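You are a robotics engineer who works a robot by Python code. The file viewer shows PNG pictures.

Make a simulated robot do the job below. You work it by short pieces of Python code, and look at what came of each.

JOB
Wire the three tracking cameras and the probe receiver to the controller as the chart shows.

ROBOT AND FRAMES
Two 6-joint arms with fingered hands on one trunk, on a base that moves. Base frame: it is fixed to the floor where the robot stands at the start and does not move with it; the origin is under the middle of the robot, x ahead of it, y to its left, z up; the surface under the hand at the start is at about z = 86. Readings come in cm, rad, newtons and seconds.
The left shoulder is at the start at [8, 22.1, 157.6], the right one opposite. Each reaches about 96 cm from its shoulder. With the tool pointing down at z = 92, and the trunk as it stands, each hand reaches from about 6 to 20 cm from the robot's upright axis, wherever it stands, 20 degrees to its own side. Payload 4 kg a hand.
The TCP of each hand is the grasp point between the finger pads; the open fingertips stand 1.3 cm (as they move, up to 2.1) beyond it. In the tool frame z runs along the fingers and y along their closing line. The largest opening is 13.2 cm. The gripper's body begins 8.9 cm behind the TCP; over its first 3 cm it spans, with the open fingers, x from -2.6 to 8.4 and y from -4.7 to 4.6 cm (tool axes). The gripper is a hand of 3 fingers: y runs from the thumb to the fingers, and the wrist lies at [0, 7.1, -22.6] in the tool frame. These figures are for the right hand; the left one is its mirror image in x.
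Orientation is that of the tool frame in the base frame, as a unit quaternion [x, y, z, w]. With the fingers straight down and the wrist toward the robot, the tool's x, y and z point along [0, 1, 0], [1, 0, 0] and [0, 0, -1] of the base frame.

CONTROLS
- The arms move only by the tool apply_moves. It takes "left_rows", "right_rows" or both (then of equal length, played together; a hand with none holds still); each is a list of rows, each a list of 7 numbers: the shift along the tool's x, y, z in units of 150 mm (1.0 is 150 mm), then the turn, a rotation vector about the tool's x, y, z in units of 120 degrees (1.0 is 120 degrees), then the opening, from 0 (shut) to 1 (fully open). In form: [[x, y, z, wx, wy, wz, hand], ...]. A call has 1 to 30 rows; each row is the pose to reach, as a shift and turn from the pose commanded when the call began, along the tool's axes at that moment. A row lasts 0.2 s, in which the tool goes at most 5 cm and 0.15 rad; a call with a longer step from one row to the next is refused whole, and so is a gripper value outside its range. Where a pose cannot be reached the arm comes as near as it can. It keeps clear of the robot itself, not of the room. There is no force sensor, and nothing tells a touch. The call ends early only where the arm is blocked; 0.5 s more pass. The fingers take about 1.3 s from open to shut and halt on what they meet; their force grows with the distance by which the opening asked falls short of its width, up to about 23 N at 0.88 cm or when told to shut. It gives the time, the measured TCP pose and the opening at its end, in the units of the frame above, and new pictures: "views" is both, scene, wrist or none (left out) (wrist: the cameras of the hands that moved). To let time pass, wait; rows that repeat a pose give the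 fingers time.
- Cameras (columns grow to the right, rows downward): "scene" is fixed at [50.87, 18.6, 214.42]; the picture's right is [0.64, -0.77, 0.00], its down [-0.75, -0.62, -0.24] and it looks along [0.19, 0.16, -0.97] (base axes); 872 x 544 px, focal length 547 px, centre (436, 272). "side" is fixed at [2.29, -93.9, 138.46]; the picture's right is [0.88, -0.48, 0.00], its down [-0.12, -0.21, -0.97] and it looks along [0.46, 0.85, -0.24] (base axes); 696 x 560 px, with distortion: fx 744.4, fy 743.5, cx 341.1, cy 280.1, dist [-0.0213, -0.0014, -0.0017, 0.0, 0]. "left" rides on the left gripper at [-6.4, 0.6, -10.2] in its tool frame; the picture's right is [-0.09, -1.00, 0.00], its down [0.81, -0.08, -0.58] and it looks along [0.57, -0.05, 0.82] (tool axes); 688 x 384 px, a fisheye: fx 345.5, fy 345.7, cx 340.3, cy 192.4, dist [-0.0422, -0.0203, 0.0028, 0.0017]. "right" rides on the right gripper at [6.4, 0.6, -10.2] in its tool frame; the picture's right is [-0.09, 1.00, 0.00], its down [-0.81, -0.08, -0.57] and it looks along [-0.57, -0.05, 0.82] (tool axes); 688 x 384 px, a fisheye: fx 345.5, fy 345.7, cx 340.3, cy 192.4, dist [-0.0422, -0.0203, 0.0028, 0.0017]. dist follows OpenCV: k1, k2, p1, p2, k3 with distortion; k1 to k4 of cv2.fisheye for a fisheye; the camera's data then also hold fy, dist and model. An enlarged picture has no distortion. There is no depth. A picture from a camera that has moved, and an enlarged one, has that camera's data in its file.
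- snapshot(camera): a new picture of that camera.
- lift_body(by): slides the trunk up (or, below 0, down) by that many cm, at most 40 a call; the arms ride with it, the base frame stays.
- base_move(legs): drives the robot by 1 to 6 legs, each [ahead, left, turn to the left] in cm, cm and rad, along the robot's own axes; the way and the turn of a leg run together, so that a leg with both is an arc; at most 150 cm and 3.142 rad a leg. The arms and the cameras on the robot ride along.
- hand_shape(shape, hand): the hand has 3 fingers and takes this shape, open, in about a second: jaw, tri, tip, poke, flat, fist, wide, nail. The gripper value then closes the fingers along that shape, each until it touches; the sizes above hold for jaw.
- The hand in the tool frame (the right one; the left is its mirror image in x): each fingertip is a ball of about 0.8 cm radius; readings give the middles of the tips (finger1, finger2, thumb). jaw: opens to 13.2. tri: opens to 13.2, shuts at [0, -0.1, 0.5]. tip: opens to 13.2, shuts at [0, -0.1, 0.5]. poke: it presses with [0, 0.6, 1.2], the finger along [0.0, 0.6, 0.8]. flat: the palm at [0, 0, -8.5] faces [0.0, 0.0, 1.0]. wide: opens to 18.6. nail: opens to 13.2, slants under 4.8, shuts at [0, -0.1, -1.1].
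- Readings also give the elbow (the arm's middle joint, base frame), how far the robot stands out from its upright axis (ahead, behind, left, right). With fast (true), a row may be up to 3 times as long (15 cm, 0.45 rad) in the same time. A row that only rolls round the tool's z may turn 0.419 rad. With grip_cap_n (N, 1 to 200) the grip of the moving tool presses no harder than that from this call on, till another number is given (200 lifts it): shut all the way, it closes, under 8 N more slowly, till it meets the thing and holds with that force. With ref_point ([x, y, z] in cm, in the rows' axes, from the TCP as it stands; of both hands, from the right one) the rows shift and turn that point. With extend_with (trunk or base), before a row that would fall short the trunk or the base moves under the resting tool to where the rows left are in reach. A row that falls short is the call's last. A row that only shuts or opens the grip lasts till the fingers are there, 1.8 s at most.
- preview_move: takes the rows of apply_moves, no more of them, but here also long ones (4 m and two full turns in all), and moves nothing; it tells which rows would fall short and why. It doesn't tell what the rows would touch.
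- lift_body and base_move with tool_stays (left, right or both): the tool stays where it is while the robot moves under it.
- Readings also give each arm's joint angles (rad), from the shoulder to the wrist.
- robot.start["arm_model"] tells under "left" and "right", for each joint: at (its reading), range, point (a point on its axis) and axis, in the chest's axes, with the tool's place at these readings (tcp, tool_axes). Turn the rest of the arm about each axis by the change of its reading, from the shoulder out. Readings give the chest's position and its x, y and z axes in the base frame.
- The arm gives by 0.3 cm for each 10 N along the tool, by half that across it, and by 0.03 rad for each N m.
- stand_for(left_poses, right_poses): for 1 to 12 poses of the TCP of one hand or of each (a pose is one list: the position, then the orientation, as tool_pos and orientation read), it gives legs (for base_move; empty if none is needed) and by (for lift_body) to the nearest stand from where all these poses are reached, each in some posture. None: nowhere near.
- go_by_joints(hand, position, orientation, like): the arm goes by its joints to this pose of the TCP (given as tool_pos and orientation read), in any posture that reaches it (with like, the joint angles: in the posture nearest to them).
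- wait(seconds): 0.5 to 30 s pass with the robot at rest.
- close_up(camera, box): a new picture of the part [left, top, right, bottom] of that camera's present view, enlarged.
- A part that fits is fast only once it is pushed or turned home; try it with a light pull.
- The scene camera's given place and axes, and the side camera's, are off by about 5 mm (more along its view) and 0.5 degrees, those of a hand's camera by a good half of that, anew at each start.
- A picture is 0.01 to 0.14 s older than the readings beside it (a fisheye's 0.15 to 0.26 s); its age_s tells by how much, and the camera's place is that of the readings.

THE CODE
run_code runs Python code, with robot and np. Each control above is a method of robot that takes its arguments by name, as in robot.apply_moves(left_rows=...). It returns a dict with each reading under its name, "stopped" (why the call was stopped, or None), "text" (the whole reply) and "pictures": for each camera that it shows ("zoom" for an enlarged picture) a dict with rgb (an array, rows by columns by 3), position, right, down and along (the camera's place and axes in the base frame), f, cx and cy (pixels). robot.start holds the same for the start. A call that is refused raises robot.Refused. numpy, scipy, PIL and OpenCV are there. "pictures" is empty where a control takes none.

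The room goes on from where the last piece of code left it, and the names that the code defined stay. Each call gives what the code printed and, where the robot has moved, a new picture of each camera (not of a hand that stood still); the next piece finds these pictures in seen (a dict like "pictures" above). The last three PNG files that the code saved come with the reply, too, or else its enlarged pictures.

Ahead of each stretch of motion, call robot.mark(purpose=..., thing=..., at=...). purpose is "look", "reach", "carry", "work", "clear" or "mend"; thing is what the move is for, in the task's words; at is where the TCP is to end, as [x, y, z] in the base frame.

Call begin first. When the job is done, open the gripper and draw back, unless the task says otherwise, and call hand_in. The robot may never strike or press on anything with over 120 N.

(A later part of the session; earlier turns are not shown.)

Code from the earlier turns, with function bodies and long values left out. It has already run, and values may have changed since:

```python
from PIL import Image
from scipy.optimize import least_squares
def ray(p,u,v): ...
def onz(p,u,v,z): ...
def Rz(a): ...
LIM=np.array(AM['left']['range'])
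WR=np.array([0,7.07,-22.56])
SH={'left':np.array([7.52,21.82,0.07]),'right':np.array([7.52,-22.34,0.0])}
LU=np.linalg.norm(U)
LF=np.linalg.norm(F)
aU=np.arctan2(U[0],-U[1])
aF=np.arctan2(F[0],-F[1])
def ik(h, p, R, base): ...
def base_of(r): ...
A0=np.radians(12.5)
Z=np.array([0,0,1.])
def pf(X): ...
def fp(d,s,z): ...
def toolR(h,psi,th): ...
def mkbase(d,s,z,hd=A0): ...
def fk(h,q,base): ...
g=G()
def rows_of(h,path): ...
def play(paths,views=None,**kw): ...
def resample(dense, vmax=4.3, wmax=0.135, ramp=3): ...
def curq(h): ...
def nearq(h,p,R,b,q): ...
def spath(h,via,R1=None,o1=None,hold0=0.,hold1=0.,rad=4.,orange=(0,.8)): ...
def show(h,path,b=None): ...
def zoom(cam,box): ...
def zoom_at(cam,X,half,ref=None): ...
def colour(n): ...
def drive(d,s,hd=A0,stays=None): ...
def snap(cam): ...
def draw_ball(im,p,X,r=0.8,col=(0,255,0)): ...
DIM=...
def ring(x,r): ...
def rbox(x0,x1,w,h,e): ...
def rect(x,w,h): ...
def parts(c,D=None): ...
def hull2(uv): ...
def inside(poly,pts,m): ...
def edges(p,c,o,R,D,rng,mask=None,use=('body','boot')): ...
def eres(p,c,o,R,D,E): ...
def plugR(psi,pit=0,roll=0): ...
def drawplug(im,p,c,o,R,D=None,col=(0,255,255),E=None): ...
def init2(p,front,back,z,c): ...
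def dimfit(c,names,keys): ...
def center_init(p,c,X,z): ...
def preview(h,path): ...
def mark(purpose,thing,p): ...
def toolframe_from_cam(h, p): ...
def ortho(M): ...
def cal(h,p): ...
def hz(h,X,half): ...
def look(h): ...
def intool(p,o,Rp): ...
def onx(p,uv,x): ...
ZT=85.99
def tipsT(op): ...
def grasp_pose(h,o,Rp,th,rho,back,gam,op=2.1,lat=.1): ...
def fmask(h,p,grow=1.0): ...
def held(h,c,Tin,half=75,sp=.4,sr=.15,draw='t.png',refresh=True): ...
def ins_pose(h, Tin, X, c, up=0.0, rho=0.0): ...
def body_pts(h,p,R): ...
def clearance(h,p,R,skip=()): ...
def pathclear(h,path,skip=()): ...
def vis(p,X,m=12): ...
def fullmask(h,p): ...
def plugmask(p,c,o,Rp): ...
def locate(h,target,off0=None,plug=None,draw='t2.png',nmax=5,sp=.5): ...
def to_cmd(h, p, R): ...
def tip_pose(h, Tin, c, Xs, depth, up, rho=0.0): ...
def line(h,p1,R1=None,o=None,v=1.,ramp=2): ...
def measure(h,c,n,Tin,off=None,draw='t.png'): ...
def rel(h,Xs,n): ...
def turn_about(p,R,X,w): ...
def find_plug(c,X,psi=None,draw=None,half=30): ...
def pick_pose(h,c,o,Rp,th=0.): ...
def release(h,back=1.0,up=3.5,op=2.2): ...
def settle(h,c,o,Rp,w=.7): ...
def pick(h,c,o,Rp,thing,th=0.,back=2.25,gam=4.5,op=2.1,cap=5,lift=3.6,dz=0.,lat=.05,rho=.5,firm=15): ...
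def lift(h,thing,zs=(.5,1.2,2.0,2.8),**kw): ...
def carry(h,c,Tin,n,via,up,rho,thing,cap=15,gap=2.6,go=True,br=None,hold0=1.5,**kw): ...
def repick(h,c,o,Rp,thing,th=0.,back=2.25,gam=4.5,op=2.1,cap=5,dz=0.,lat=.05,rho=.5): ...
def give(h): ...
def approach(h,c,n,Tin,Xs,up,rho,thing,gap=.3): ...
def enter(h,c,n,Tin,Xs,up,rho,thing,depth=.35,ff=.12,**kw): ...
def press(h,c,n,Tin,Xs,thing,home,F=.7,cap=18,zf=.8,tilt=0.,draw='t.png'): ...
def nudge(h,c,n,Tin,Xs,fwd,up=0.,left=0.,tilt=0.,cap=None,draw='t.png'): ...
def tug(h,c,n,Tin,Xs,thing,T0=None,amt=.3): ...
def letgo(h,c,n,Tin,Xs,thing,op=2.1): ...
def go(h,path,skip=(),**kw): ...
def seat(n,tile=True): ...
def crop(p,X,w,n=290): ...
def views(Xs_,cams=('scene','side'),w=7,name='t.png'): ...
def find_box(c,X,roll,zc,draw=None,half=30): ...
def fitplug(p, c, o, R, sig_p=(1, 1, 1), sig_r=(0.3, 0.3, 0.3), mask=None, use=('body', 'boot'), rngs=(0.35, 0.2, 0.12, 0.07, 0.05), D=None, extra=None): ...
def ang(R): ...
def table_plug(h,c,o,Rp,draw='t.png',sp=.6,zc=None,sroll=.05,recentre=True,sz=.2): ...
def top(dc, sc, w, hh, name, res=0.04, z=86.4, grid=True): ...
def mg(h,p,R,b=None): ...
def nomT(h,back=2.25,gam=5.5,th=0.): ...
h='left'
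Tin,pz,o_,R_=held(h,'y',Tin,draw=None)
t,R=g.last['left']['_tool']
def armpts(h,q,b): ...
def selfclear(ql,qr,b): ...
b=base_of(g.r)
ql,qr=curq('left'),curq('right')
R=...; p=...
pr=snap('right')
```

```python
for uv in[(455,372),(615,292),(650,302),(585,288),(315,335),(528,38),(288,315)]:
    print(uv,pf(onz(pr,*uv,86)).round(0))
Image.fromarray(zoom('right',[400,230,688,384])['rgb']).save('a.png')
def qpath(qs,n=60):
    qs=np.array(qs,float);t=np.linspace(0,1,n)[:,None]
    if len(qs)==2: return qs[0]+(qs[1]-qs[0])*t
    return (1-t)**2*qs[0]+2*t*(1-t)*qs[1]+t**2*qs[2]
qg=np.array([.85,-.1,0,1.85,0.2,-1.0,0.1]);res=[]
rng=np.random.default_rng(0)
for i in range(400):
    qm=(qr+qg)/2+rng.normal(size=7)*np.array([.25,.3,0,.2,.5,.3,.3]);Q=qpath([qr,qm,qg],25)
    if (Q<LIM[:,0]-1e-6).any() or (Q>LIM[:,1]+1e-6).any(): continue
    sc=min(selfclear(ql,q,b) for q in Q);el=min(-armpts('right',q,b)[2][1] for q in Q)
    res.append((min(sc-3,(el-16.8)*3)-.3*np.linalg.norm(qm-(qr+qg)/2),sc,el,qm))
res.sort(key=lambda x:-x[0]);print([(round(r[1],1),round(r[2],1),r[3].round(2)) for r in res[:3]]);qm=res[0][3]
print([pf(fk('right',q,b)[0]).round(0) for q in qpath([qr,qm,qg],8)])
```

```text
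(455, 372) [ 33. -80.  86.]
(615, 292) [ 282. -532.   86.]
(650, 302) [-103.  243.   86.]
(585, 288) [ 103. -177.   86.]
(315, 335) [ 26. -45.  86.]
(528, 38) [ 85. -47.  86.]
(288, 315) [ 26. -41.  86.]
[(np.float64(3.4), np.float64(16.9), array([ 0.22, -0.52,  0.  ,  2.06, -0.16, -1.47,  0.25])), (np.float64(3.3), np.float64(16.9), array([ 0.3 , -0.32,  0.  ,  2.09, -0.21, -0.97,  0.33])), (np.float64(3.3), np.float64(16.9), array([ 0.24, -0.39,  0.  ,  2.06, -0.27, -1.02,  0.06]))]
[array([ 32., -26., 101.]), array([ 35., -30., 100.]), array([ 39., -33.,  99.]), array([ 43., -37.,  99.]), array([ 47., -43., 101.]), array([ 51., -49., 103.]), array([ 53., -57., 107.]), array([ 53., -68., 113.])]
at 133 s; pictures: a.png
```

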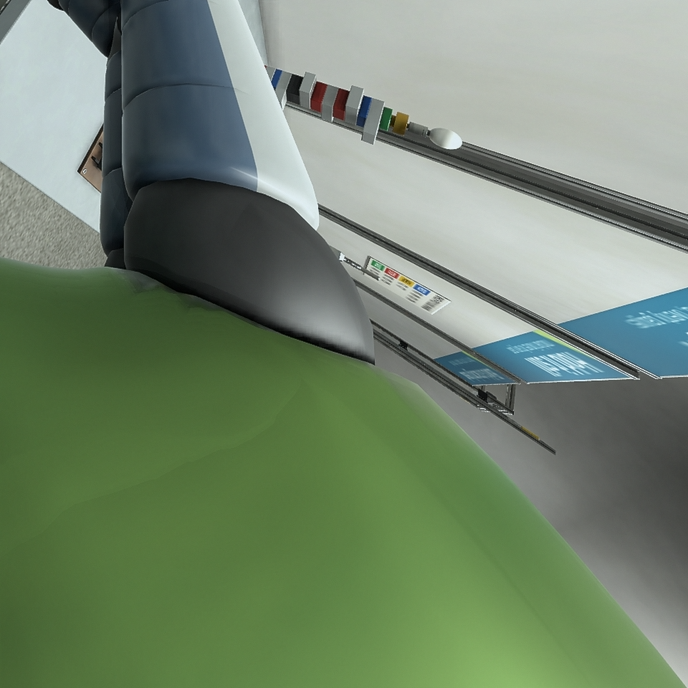

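```python
for z in(10,20,30):
    print(z,[pf(onz(pr,*uv,z)).round(0)[:2].tolist() for uv in[(2,85),(25,55),(125,185),(95,235),(62,266),(28,268)]])
Image.fromarray(zoom('right',[0,30,260,330])['rgb']).save('a.png')
qg=np.array([1.0,-.1,0,1.85,0.2,-1.0,0.1])
for bs in(-4.5,-10):
  for z in(157.7,150):
    bb=mkbase(5.8,bs,z)
    for P2 in[(44,-36),(38,-35),(33,-32),(30,-28)]:
        o=ik('left',fp(*P2,88.3),toolR('left',A0+np.radians(-111),np.radians(7)),bb)
        print(bs,z,P2,round(np.hypot(P2[0]-54.5,P2[1]-23.7),1),(round(o[0][1],2),round(selfclear(o[0][0],qg,bb),1),round(selfclear(o[0][0],qr,bb),1)) if o else None)
```

```text
10 [[7.0, 25.0], [18.0, 25.0], [17.0, -29.0], [-0.0, -31.0], [-16.0, -28.0], [-26.0, -19.0]]
20 [[9.0, 21.0], [19.0, 21.0], [18.0, -29.0], [3.0, -30.0], [-12.0, -27.0], [-21.0, -19.0]]
30 [[11.0, 16.0], [20.0, 16.0], [19.0, -28.0], [5.0, -29.0], [-7.0, -27.0], [-15.0, -19.0]]
-4.5 157.7 (44, -36) 60.6 (np.float64(0.09), np.float64(8.7), np.float64(0.6))
-4.5 157.7 (38, -35) 61.0 (np.float64(0.43), np.float64(5.6), np.float64(-2.7))
-4.5 157.7 (33, -32) 59.7 (np.float64(0.59), np.float64(4.0), np.float64(-5.4))
-4.5 157.7 (30, -28) 57.2 (np.float64(0.55), np.float64(4.0), np.float64(-4.2))
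-4.5 150 (44, -36) 60.6 (np.float64(0.62), np.float64(8.7), np.float64(4.0))
-4.5 150 (38, -35) 61.0 (np.float64(0.67), np.float64(4.1), np.float64(0.8))
-4.5 150 (33, -32) 59.7 (np.float64(0.59), np.float64(1.3), np.float64(-3.2))
-4.5 150 (30, -28) 57.2 (np.float64(0.55), np.float64(0.7), np.float64(-3.0))
-10 157.7 (44, -36) 60.6 (np.float64(0.53), np.float64(11.3), np.float64(0.5))
-10 157.7 (38, -35) 61.0 (np.float64(0.71), np.float64(8.3), np.float64(-3.5))
-10 157.7 (33, -32) 59.7 (np.float64(0.63), np.float64(6.6), np.float64(-4.5))
-10 157.7 (30, -28) 57.2 (np.float64(0.59), np.float64(6.4), np.float64(-1.7))
-10 150 (44, -36) 60.6 (np.float64(0.73), np.float64(10.9), np.float64(3.7))
-10 150 (38, -35) 61.0 (np.float64(0.71), np.float64(6.8), np.float64(0.1))
-10 150 (33, -32) 59.7 (np.float64(0.63), np.float64(4.1), np.float64(-1.6))
-10 150 (30, -28) 57.2 (np.float64(0.59), np.float64(3.7), np.float64(-4.0))
at 133 s; pictures: a.png
```

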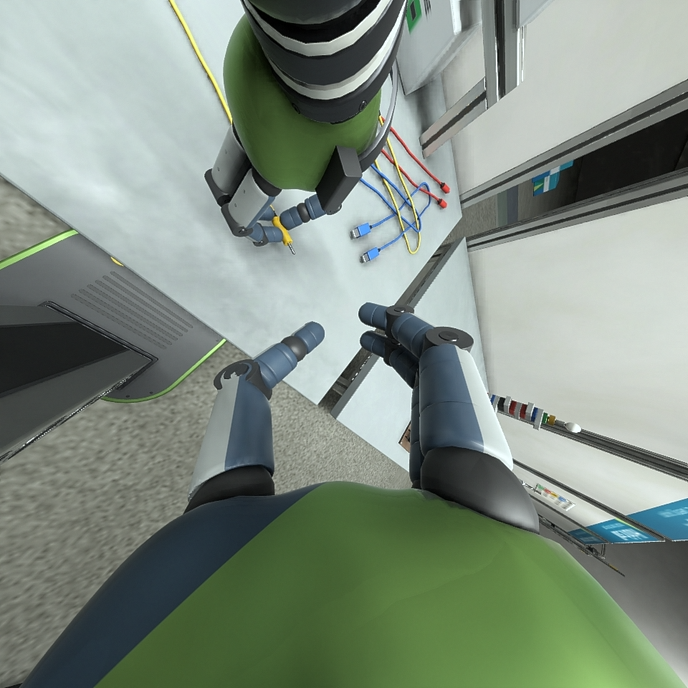

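```python
qg=np.array([1.0,-.1,0,1.85,0.2,-1.0,0.1]);Q=qpath([qr,np.array([.22,-.45,0,2.06,-.16,-1.35,.2]),qg],80)
print(min(selfclear(ql,q,b) for q in Q),min(-armpts('right',q,b)[2][1] for q in Q))
p00,R00=g.cmd['right'];pk,Rk=fk('right',qr,b)
pr_=resample([(fk('right',q,b)[0]+(p00-pk),fk('right',q,b)[1]@Rk.T@R00,g.op['right']) for q in Q])
pl_=resample(spath('left',[fp(38.5,-27,88.3),fp(37.5,-34.5,88.3)],toolR('left',A0+np.radians(-109),np.radians(3))),vmax=1.6,ramp=2)
k=7;pl_=[(*g.cmd['left'],0.)]*k+pl_
show('right',pr_);show('left',pl_)
n=max(len(pl_),len(pr_));q1,q2=ql,qr;cs=[]
for i in range(n):
    q1,_=nearq('left',*pl_[min(i,len(pl_)-1)][:2],b,q1);q2,_=nearq('right',*pr_[min(i,len(pr_)-1)][:2],b,q2);cs.append(round(selfclear(q1,q2,b),1))
print(cs)
if min(cs)>3:
    mark('carry','yellow sync cable: draw it out of the pile',pl_[-1][0])
    play({'left':pl_,'right':pr_})
    Tin,pz,o_,R_=held(h,'y',Tin)
    top(55,15,70,40,'a.png',res=.055)
```

```text
3.289407089474012 16.87668596264161
right 16 rows; min margin 0.28 jump 0.08 q end [ 1.01 -0.1   0.    1.85  0.21 -1.    0.09] tilt max 82 zmin 100.3
left 19 rows; min margin 0.38 jump 0.1 q end [-1.23  0.47  0.    0.74 -0.7  -0.83 -1.84] tilt max 7 zmin 88.3
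[np.float64(3.3), np.float64(3.5), np.float64(5.0), np.float64(6.6), np.float64(8.6), np.float64(11.5), np.float64(14.4), np.float64(14.2), np.float64(13.3), np.float64(12.4), np.float64(11.5), np.float64(10.7), np.float64(9.9), np.float64(8.8), np.float64(7.7), np.float64(6.7), np.float64(5.6), np.float64(4.7), np.float64(4.2)]
left t 133.9 at [ 39.31 -17.36  88.31] err [ 1.81 17.14  0.01] rot [-0.067  0.022 -0.034] open 0.29
right t 133.9 at [ 38.51 -31.85 100.3 ] err [ -7.3   40.95 -12.38] rot [0.325 0.533 0.734] open 2.68
STOPPED off
time_s: 133.9
left_tool_pos: [42.14, -8.44, 88.31]
left_orientation: [-0.652, 0.756, -0.041, -0.046]
left_opening: 0.29
left_shape: nail
left_fingertips: [[-1.29, 0.89, -1.01], [1.24, 0.95, -0.97], [-0.03, -0.99, -1.26]]
left_joint angles: [-0.979, -0.04, 0.0, 1.449, -0.419, -0.799, -2.288]
left_elbow: [11.27, 18.15, 120.1]
right_tool_pos: [44.49, -22.76, 100.3]
right_orientation: [0.726, 0.557, 0.307, 0.26]
right_opening: 2.68
right_shape: tip
right_fingertips: [[1.22, 2.08, 0.5], [-1.13, 2.23, 0.58], [0.01, -2.2, 0.38]]
right_joint angles: [0.253, -0.688, 0.0, 2.208, 0.136, -1.381, 0.154]
right_elbow: [-1.23, -22.54, 126.08]
right hand out of reach, approached as far as the arm can: row 4 (row 4: the arm would meet the robot's body; short by 3.2 cm and 0.07 rad)
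left joints allow a turn about the tool's z of: [0.349, -0.698]
right joints allow a turn about the tool's z of: [0.0, -3.316]
trunk travel left (down, up): [-82.9, 1.1]
robot x, y, heading: [6.65, -3.13, 0.223]
stands out: [40.5, 29.0, 31.9, 30.9]
chest position: [6.78, -3.52, 157.72]
chest axes: [[0.9757, 0.2189, -0.0007], [-0.2189, 0.9757, 0.0005], [0.0008, -0.0004, 1.0]]
Traceback (most recent call last):
  File "code100", line 14, in <module>
    play({'left':pl_,'right':pr_})
    ~~~~^^^^^^^^^^^^^^^^^^^^^^^^^^
  File "code15", line 38, in play
    raise RuntimeError('stopped')
RuntimeError: stopped
at 134 s; pictures: scene, right, side
```

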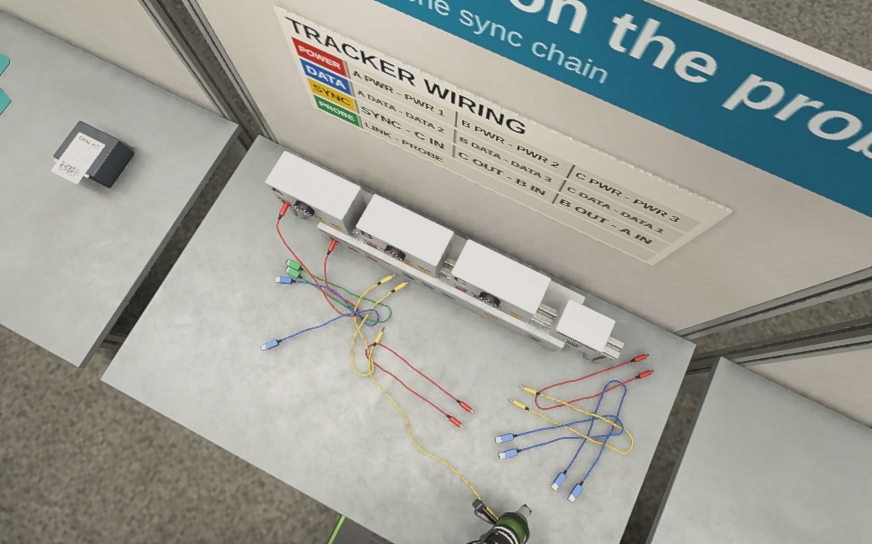

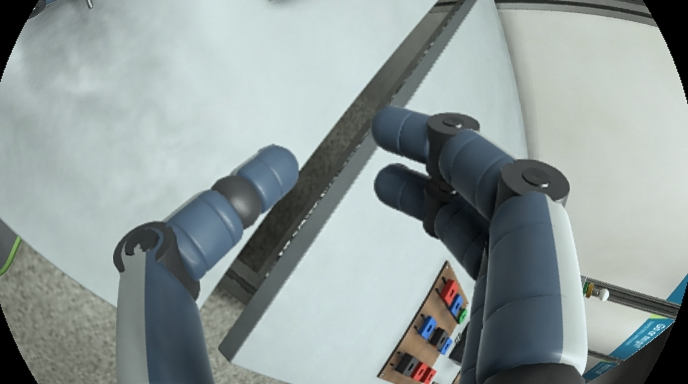

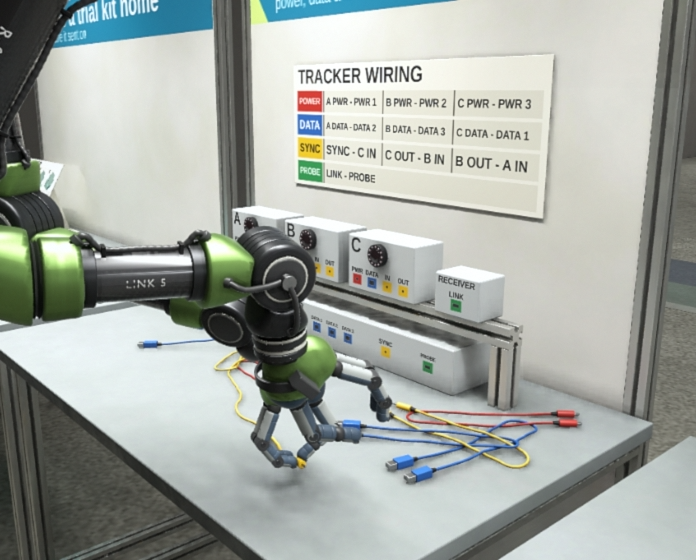

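```python
b=base_of(g.r);ql,qr=curq('left'),curq('right')
def jrows(h,Q,b=None,**kw):
    b=b or base_of(g.r);p00,R00=g.cmd[h];pk,Rk=fk(h,Q[0],b)
    return resample([(fk(h,q,b)[0]+(p00-pk),fk(h,q,b)[1]@Rk.T@R00,g.op[h]) for q in Q],**kw)
def prev(**paths):
    r=robot.preview_move(**{h+'_rows':rows_of(h,v) for h,v in paths.items()});print(r['text'][:900])
qg=np.array([1.0,0.05,0,1.7,0.2,-1.0,0.1])
Q=qpath([qr,np.array([.12,0.0,0,1.7,.14,-1.2,.15]),qg],80)
print(min(selfclear(ql,q,b) for q in Q),[armpts('right',q,b)[2][:2].round(1).tolist() for q in Q[::10]],[pf(fk('right',q,b)[0]).round(0).tolist() for q in Q[::10]])
pr_=jrows('right',Q);prev(right=pr_)
```

```text
5.1817302598500685 [[-11.9, -17.2], [-6.7, -18.9], [-1.8, -19.9], [2.7, -20.7], [6.4, -21.7], [9.2, -23.0], [11.0, -24.5], [11.7, -26.1]] [[39.0, -32.0, 100.0], [46.0, -33.0, 100.0], [53.0, -35.0, 101.0], [58.0, -39.0, 102.0], [62.0, -44.0, 105.0], [63.0, -51.0, 107.0], [62.0, -60.0, 109.0], [57.0, -69.0, 111.0]]
every row is in reach
right fingertips at the last pose, as now bent (base frame): [[65.5, -65.5, 115.6], [63.8, -67.1, 114.9], [65.0, -65.1, 111.2]]
at 134 s; pictures: scene, side
```

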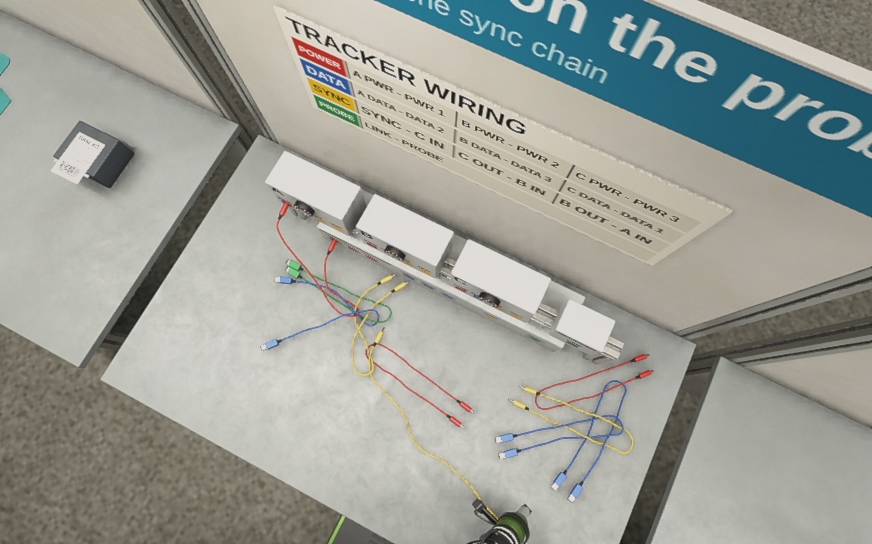

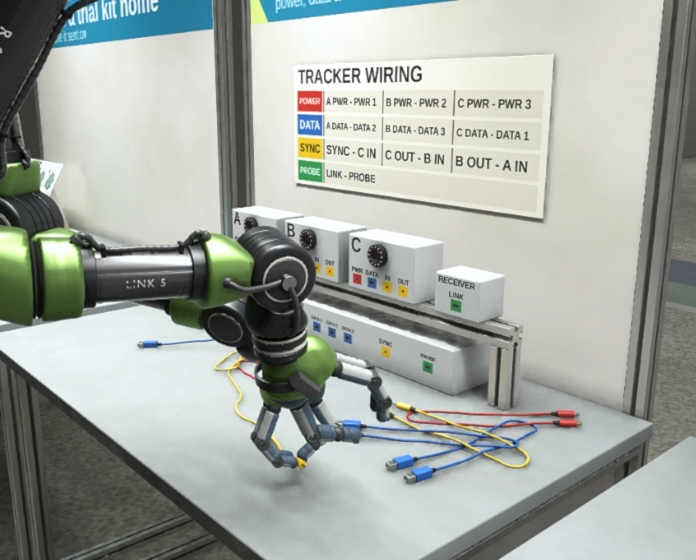

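```python
qg=np.array([1.05,-.08,0,1.83,0.2,-1.0,0.1])
Q=qpath([qr,np.array([.12,0.1,0,1.6,.14,-1.2,.15]),qg],80);pr_=jrows('right',Q)
pl_=resample(spath('left',[fp(38.8,-27,88.3),fp(38.5,-34.5,88.3)],toolR('left',A0+np.radians(-109),np.radians(3))),vmax=1.8,ramp=2)
pl_=[(*g.cmd['left'],0.)]*8+pl_
n=max(len(pl_),len(pr_));pl_+=[pl_[-1]]*(n-len(pl_));pr_+=[pr_[-1]]*(n-len(pr_))
r=robot.preview_move(left_rows=rows_of('left',pl_),right_rows=rows_of('right',pr_));print(n,r['text'][:600])
if r['text'].count('every row is in reach')>=1 and 'short' not in r['text']:
    mark('carry','yellow sync cable: draw it out of the pile',pl_[-1][0])
    play({'left':pl_,'right':pr_},grip_cap_n=10)
    Tin,pz,o_,R_=held(h,'y',Tin)
    top(55,15,70,40,'a.png',res=.055)
```

```text
19 every row is in reach
left fingertips at the last pose, as now bent (base frame): [[44.2, -23.9, 89.3], [43.9, -26.2, 89.4], [45.9, -25.3, 89.6]]
right fingertips at the last pose, as now bent (base frame): [[60.0, -64.2, 115.1], [58.3, -65.7, 114.5], [59.6, -63.7, 110.7]]
left t 138.9 at [ 38.46 -34.31  88.32] err [-0.04  0.19  0.02] rot [-0.001  0.     0.002] open 0.35
right t 138.9 at [ 43.74 -75.14 112.8 ] err [-0.07 -0.05  0.17] rot [-0.003  0.006  0.001] open 2.68
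plug [ 37.809 -36.402  89.246] [-104.     9.5   -0.2] n 75 0.32 [0.004 0.042 0.048 0.001 0.013 0.003] | in tool [ 2.15 -0.28 -0.78] theta -6.5 yaw-to-thumb 4.9
at 139 s; pictures: scene, right, left, side, t.png, a.png
```

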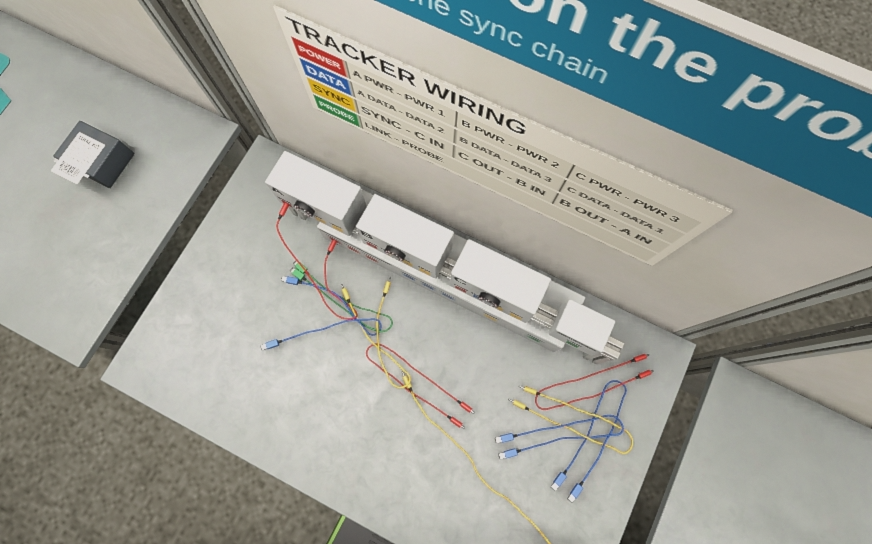

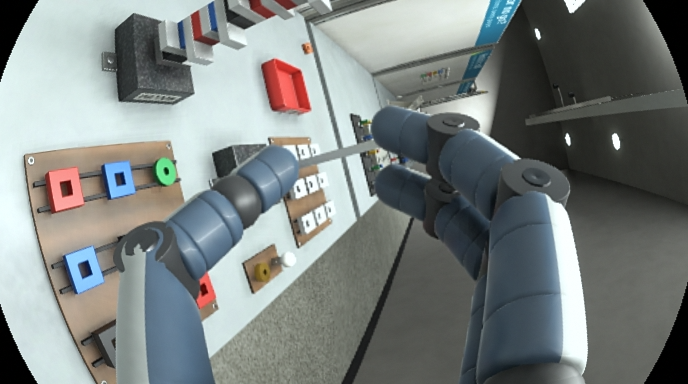

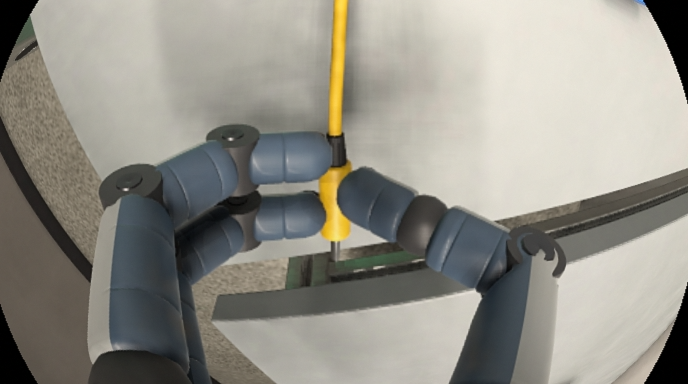

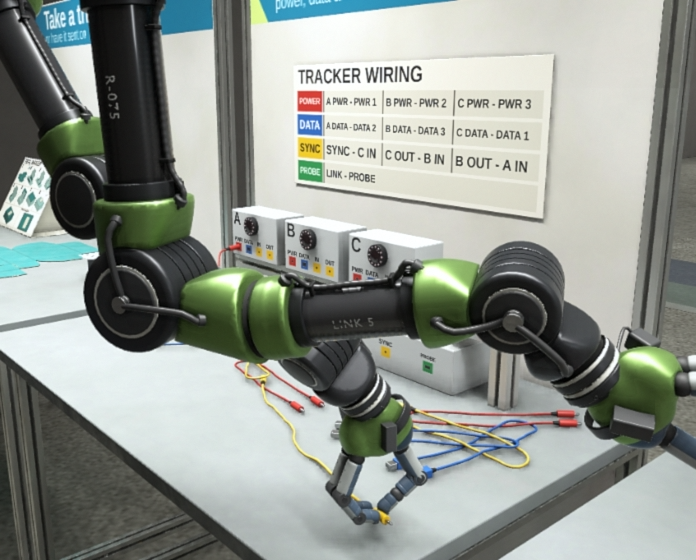

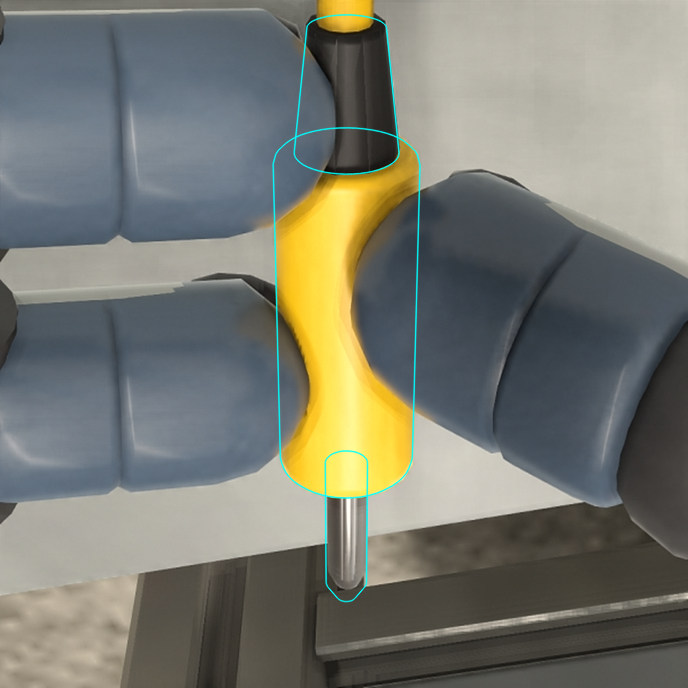

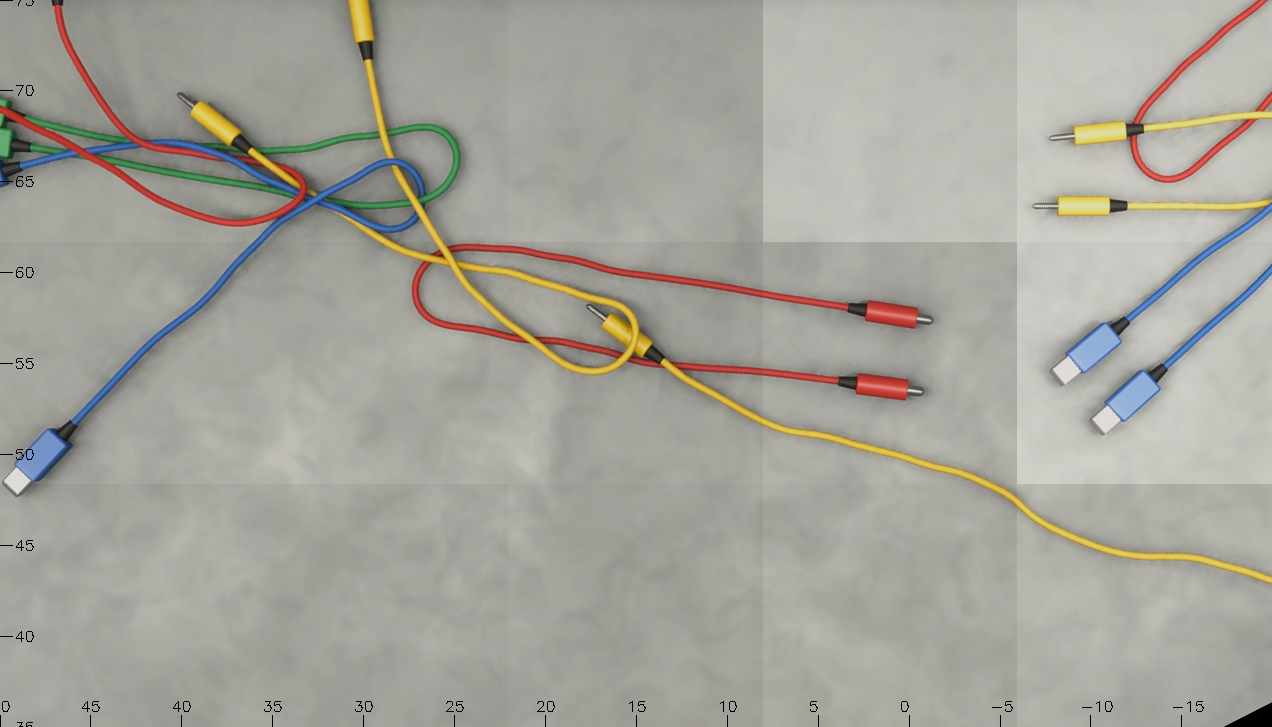

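```python
pr=snap('right')
for uv in[(150,70),(120,100),(190,98),(28,158),(172,143),(225,165)]: print(uv,pf(onz(pr,*uv,88)).round(0))
mark('carry','yellow sync cable: draw it out of the pile',fp(13,-37.8,88.3))
drive(-20,-8)
top(55,15,70,44,'a.png',res=.055)
```

```text
(150, 70) [ 61. -92.  88.]
(120, 100) [ 57. -86.  88.]
(190, 98) [ 58. -99.  88.]
(28, 158) [ 51. -74.  88.]
(172, 143) [ 52. -94.  88.]
(225, 165) [  48. -103.   88.]
base [-19.87  -8.28 157.61] 12.72 None t 141.7 L [ 12.6  -37.79  88.27] R [ 18.05 -78.69 112.68]
at 142 s; pictures: scene, right, left, side, a.png
```

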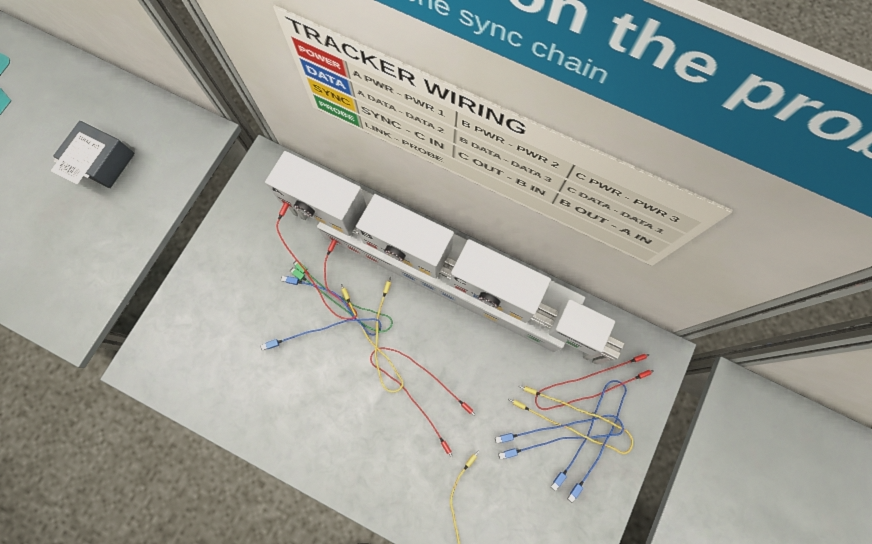

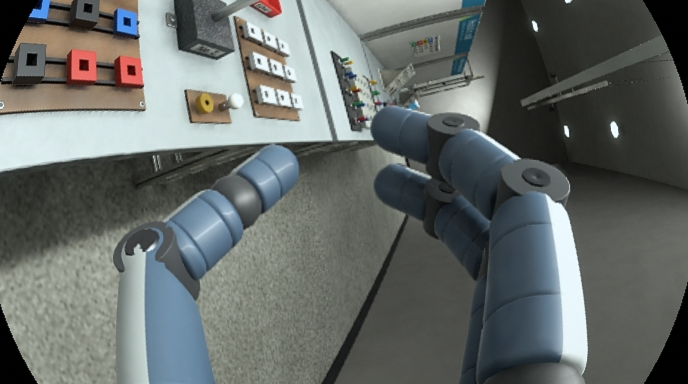

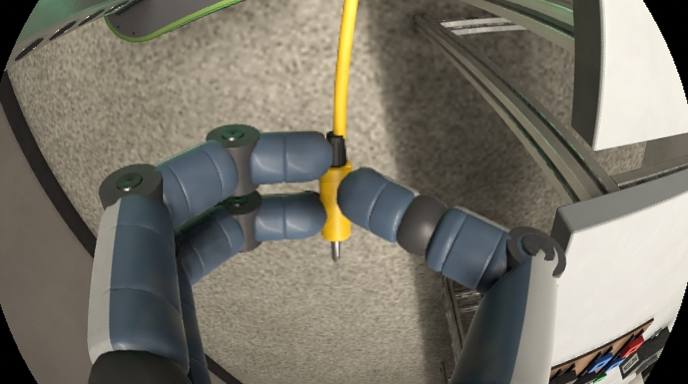

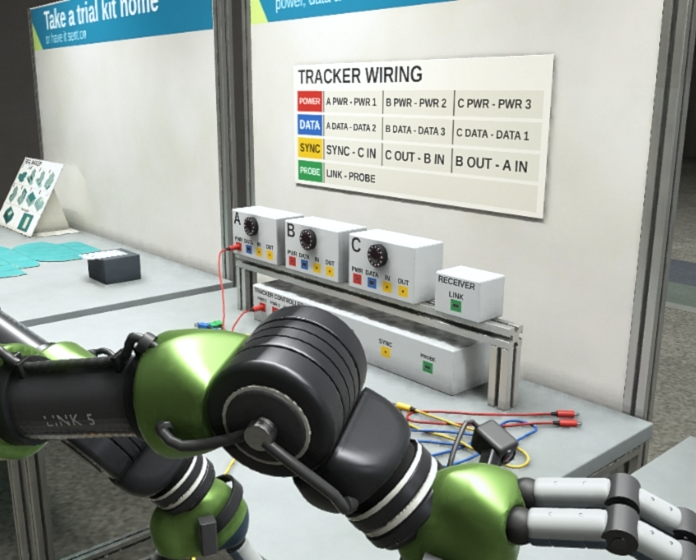

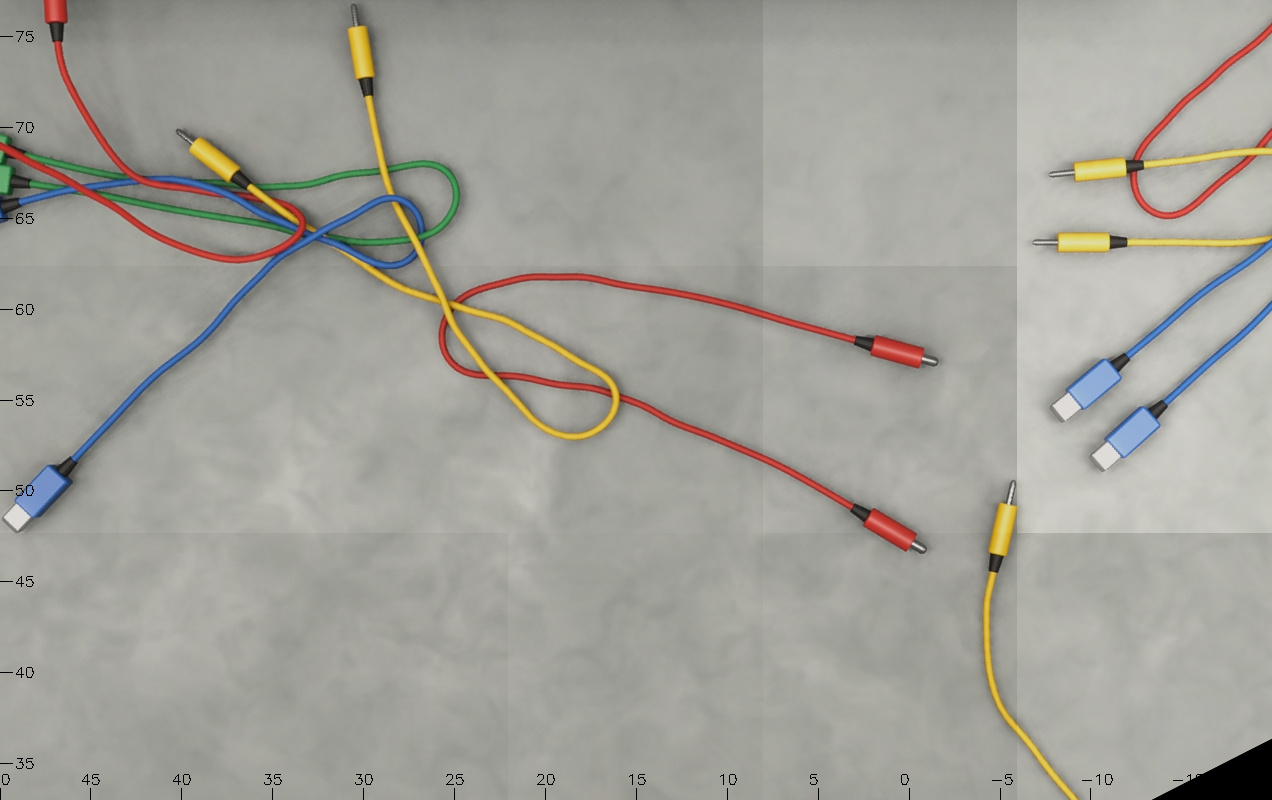

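```python
mark('carry','yellow sync cable: lay this end down',fp(41,-27,85.9))
drive(14.8,-4.5)
h='left';R1=toolR(h,A0+np.radians(-100),0)
path=resample(spath(h,[fp(42,-28,88.3),fp(41,-27,85.95)],R1,rad=1.5,hold1=1.),vmax=1.8,ramp=2);show(h,path)
play({h:path+[(path[-1][0],R1,1.9/13.2)]})
top(42,-12,60,36,'a.png',res=.055)
```

```text
base [ 14.41  -4.44 157.59] 12.43 None t 145.1 L [ 46.98 -34.19  88.29] R [ 52.26 -74.98 112.69]
left 7 rows; min margin 0.44 jump 0.09 q end [-1.31  0.25  0.    1.02 -0.73 -1.06 -1.7 ] tilt max 3 zmin 86.0
left t 147.6 at [ 41.11 -26.92  85.93] err [ 0.11  0.08 -0.02] rot [ 0.004 -0.002  0.   ] open 1.87
at 148 s; pictures: scene, right, left, side, a.png
```

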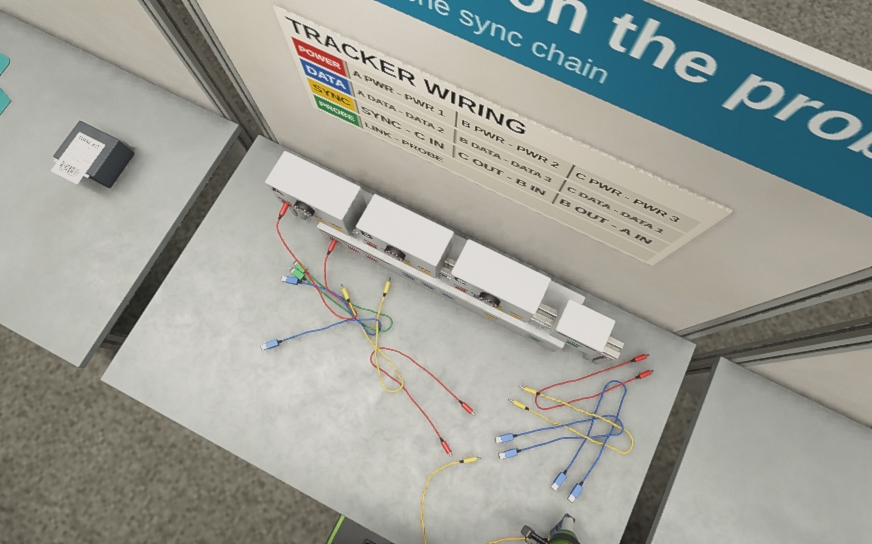

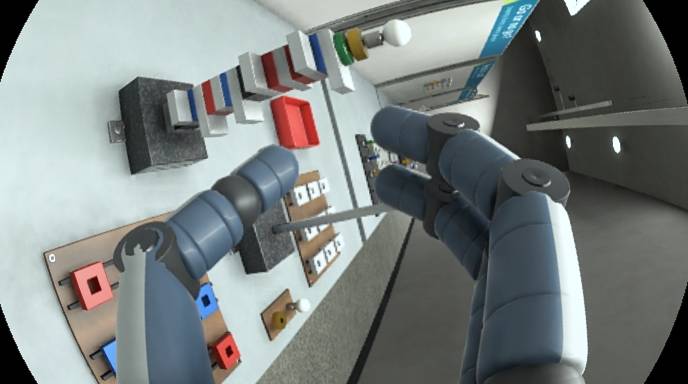

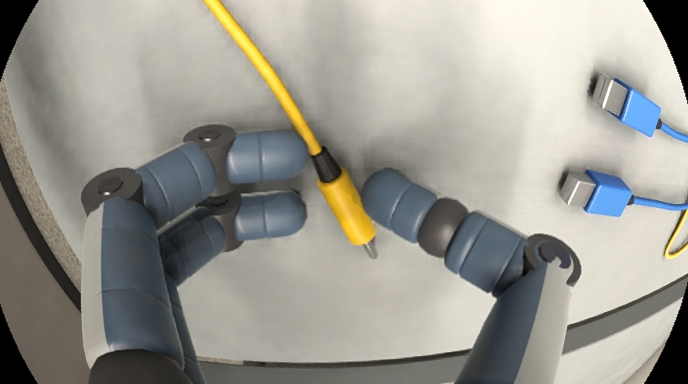

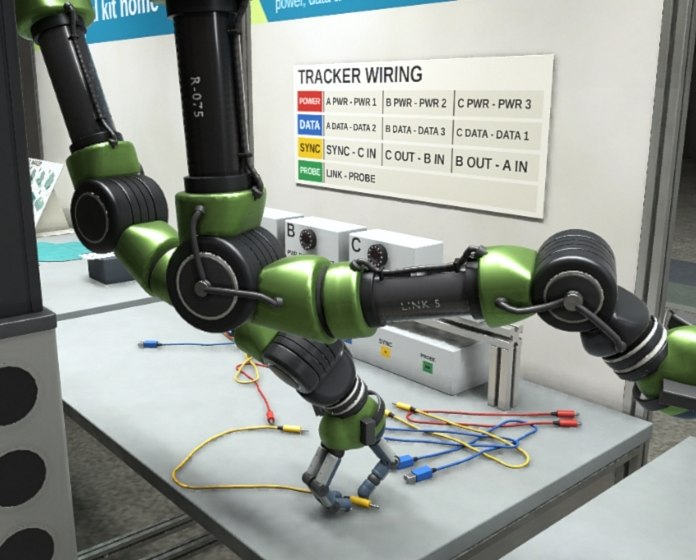

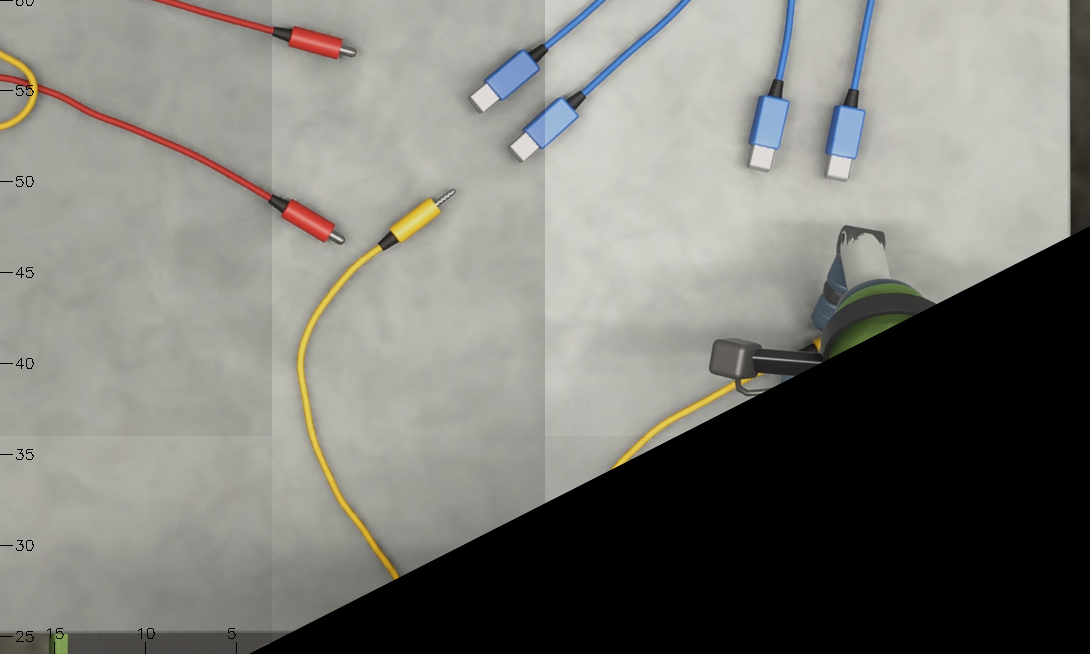

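```python
oP,RP=find_plug('y',fp(47.8,-5.6,86.5))
pg,Rg=pick_pose(h,'y',oP,RP);ph=pg+Z*1.9;p0,R0=g.cmd[h]
out=[(p0+Z*.1,R0,2.7/13.2),(p0+Z*.4,R0,3.6/13.2),(p0+Z*1.3,R0,3.8/13.2)]
g.cmd[h]=out[-1][:2];g.op[h]=out[-1][2]
path=out+resample(spath(h,[p0+Z*5,ph+Z*3,ph],Rg,1.9/13.2,hold0=1.5,hold1=1.5,rad=4,orange=(.2,.85)))
g.cmd[h]=(p0,R0)
mark('reach','yellow sync cable plug',ph);go(h,path)
oP,RP=table_plug(h,'y',oP,RP)
```

```text
scene plug [48.73 -5.96 86.53] [-52.4   0.   -0. ] 158 0.6
left 12 rows; min margin 0.56 jump 0.12 q end [-0.92 -0.14  0.    1.54 -0.7  -1.39 -1.51] tilt max 0 zmin 86.0
{'dev': 24.76, 'lens': 27.06, 'plugs': 51.24, 'table': 0.31}
left t 150.8 at [47.26 -4.25 87.7 ] err [-0.11 -0.03  0.02] rot [ 0.002 -0.002  0.002] open 1.93
table plug [49.08 -5.83 86.38] [-52.5   2.2  -0. ] 162 0.28 in tool [ 2.35 -0.6   1.32] tool-cmd [-0.08  0.03  0.02]
at 151 s; pictures: scene, left, side, t.png
```

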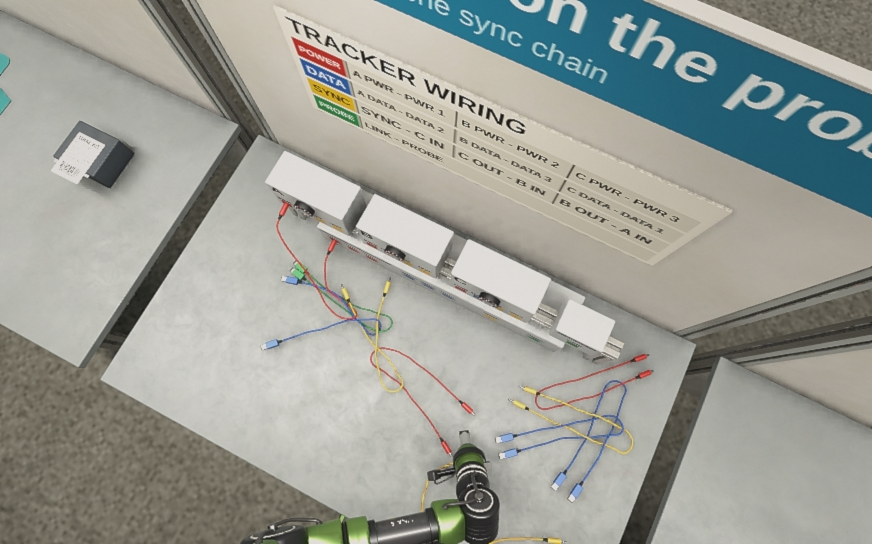

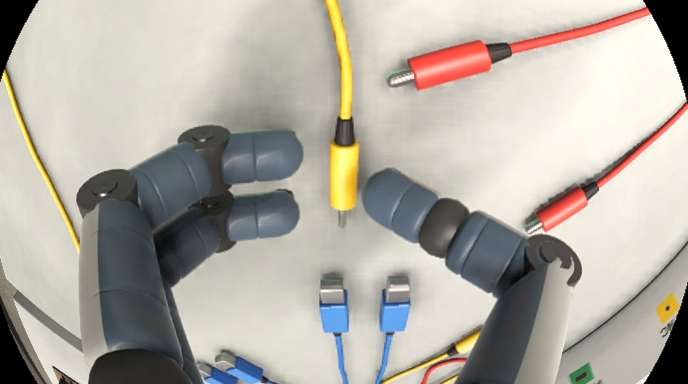

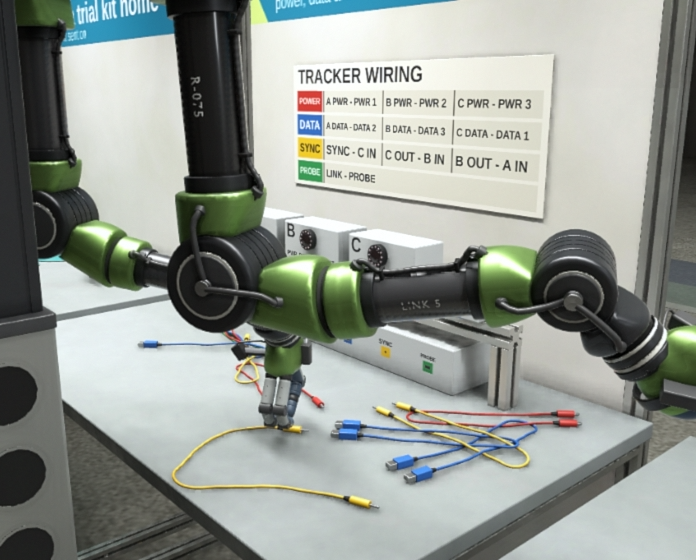

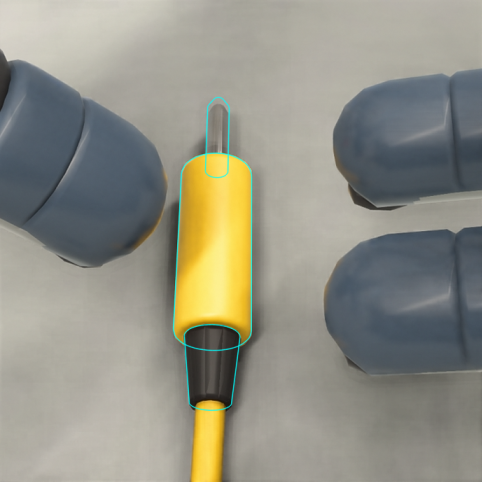

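```python
def dimfit2(c,V,keys,zsd=.03):
    # V: list of (picture,o,R,mask,fixz)
    D=dict(DIM[c]);nk=len(keys)
    def unp(x):
        D2=dict(D);D2.update(zip(keys,x[:nk]))
        if c in 'ry': D2['h']=D2['w'];D2['ph']=D2['pw']
        return D2,[(v[1]+x[nk+5*i:nk+5*i+3],plugR(np.arctan2(v[2][1,0],v[2][0,0])+x[nk+5*i+3],x[nk+5*i+4])) for i,v in enumerate(V)]
    x=np.r_[[D[k] for k in keys],np.zeros(5*len(V))]
    for rng in(.2,.12,.08,.06,.05):
        D2,Ps=unp(x);E=[edges(v[0],c,*Ps[i],D2,rng,v[3],('body','boot','pin')) for i,v in enumerate(V)]
        def f(x):
            D2,Ps=unp(x);r=[eres(v[0],c,*Ps[i],D2,E[i]) for i,v in enumerate(V)]
            for i,v in enumerate(V):
                y=x[nk+5*i:nk+5*i+5];r.append(y[:3]/.3);r.append([y[3]/.02,y[4]/.05])
                if v[4]: r.append([(Ps[i][0][2]-1.4*Ps[i][1][2,0]-ZT-D2['h'])/zsd])
            return np.concatenate(r)
        x=least_squares(f,x,loss='soft_l1',f_scale=.7,max_nfev=12,x_scale=.05).x
    D2,Ps=unp(x);print({k:round(float(v),3) for k,v in D2.items()},[(pf(o).round(2),ang(R)) for o,R in Ps],[np.median(np.abs(eres(v[0],c,*Ps[i],D2,E[i]))).round(2) for i,v in enumerate(V)])
    return D2,Ps
pzh=hz(h,oP-RP[:,0]*1.2,85);mk=fmask(h,pzh)
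Xb=fp(41.5,-28,86.5);pzs=zoom_at('side',Xb,20);Xc=center_init(pzs,'y',Xb,86.5);Rb=plugR(A0+np.radians(-75));ob,Rb,inf=fitplug(pzs,'y',Xc+Rb[:,0]*1.4,Rb,sig_p=(.5,.5,.1),sig_r=(.01,.05,.2));print(pf(ob),ang(Rb),inf['med'])
o0=settle(h,'y',oP,RP,1.)
D2,Ps=dimfit2('y',[(pzh,o0,RP,mk,True)],['L','w','bl','b0','b1','pl','pw'],zsd=.003)
D3,Ps3=dimfit2('y',[(pzs,ob,Rb,None,False)],['L','w','bl','b0','b1','pl','pw'])
Image.fromarray(np.hstack([drawplug(pzh['rgb'].copy(),pzh,'y',*Ps[0],D2)[64:624],drawplug(pzs['rgb'].copy(),pzs,'y',*Ps3[0],D3)[:560]])).save('a.png')
```

```text
[ 41.673 -29.299  86.404] [-66.8  -1.5   0.1] 0.47
{'L': 2.806, 'w': 0.532, 'h': 0.532, 'pl': 1.287, 'pw': 0.159, 'ph': 0.159, 'bl': 0.46, 'b0': 0.389, 'b1': 0.332, 'e': 0.1} [(array([49.  , -5.73, 86.54]), array([-52.4,   0.6,   0. ]))] [np.float64(0.13)]
{'L': 2.817, 'w': 0.541, 'h': 0.541, 'pl': 1.303, 'pw': 0.151, 'ph': 0.151, 'bl': 0.907, 'b0': 0.384, 'b1': 0.286, 'e': 0.1} [(array([ 41.68, -29.31,  86.39]), array([-66.6,  -1.9,  -0. ]))] [np.float64(0.42)]
at 151 s; pictures: a.png
```

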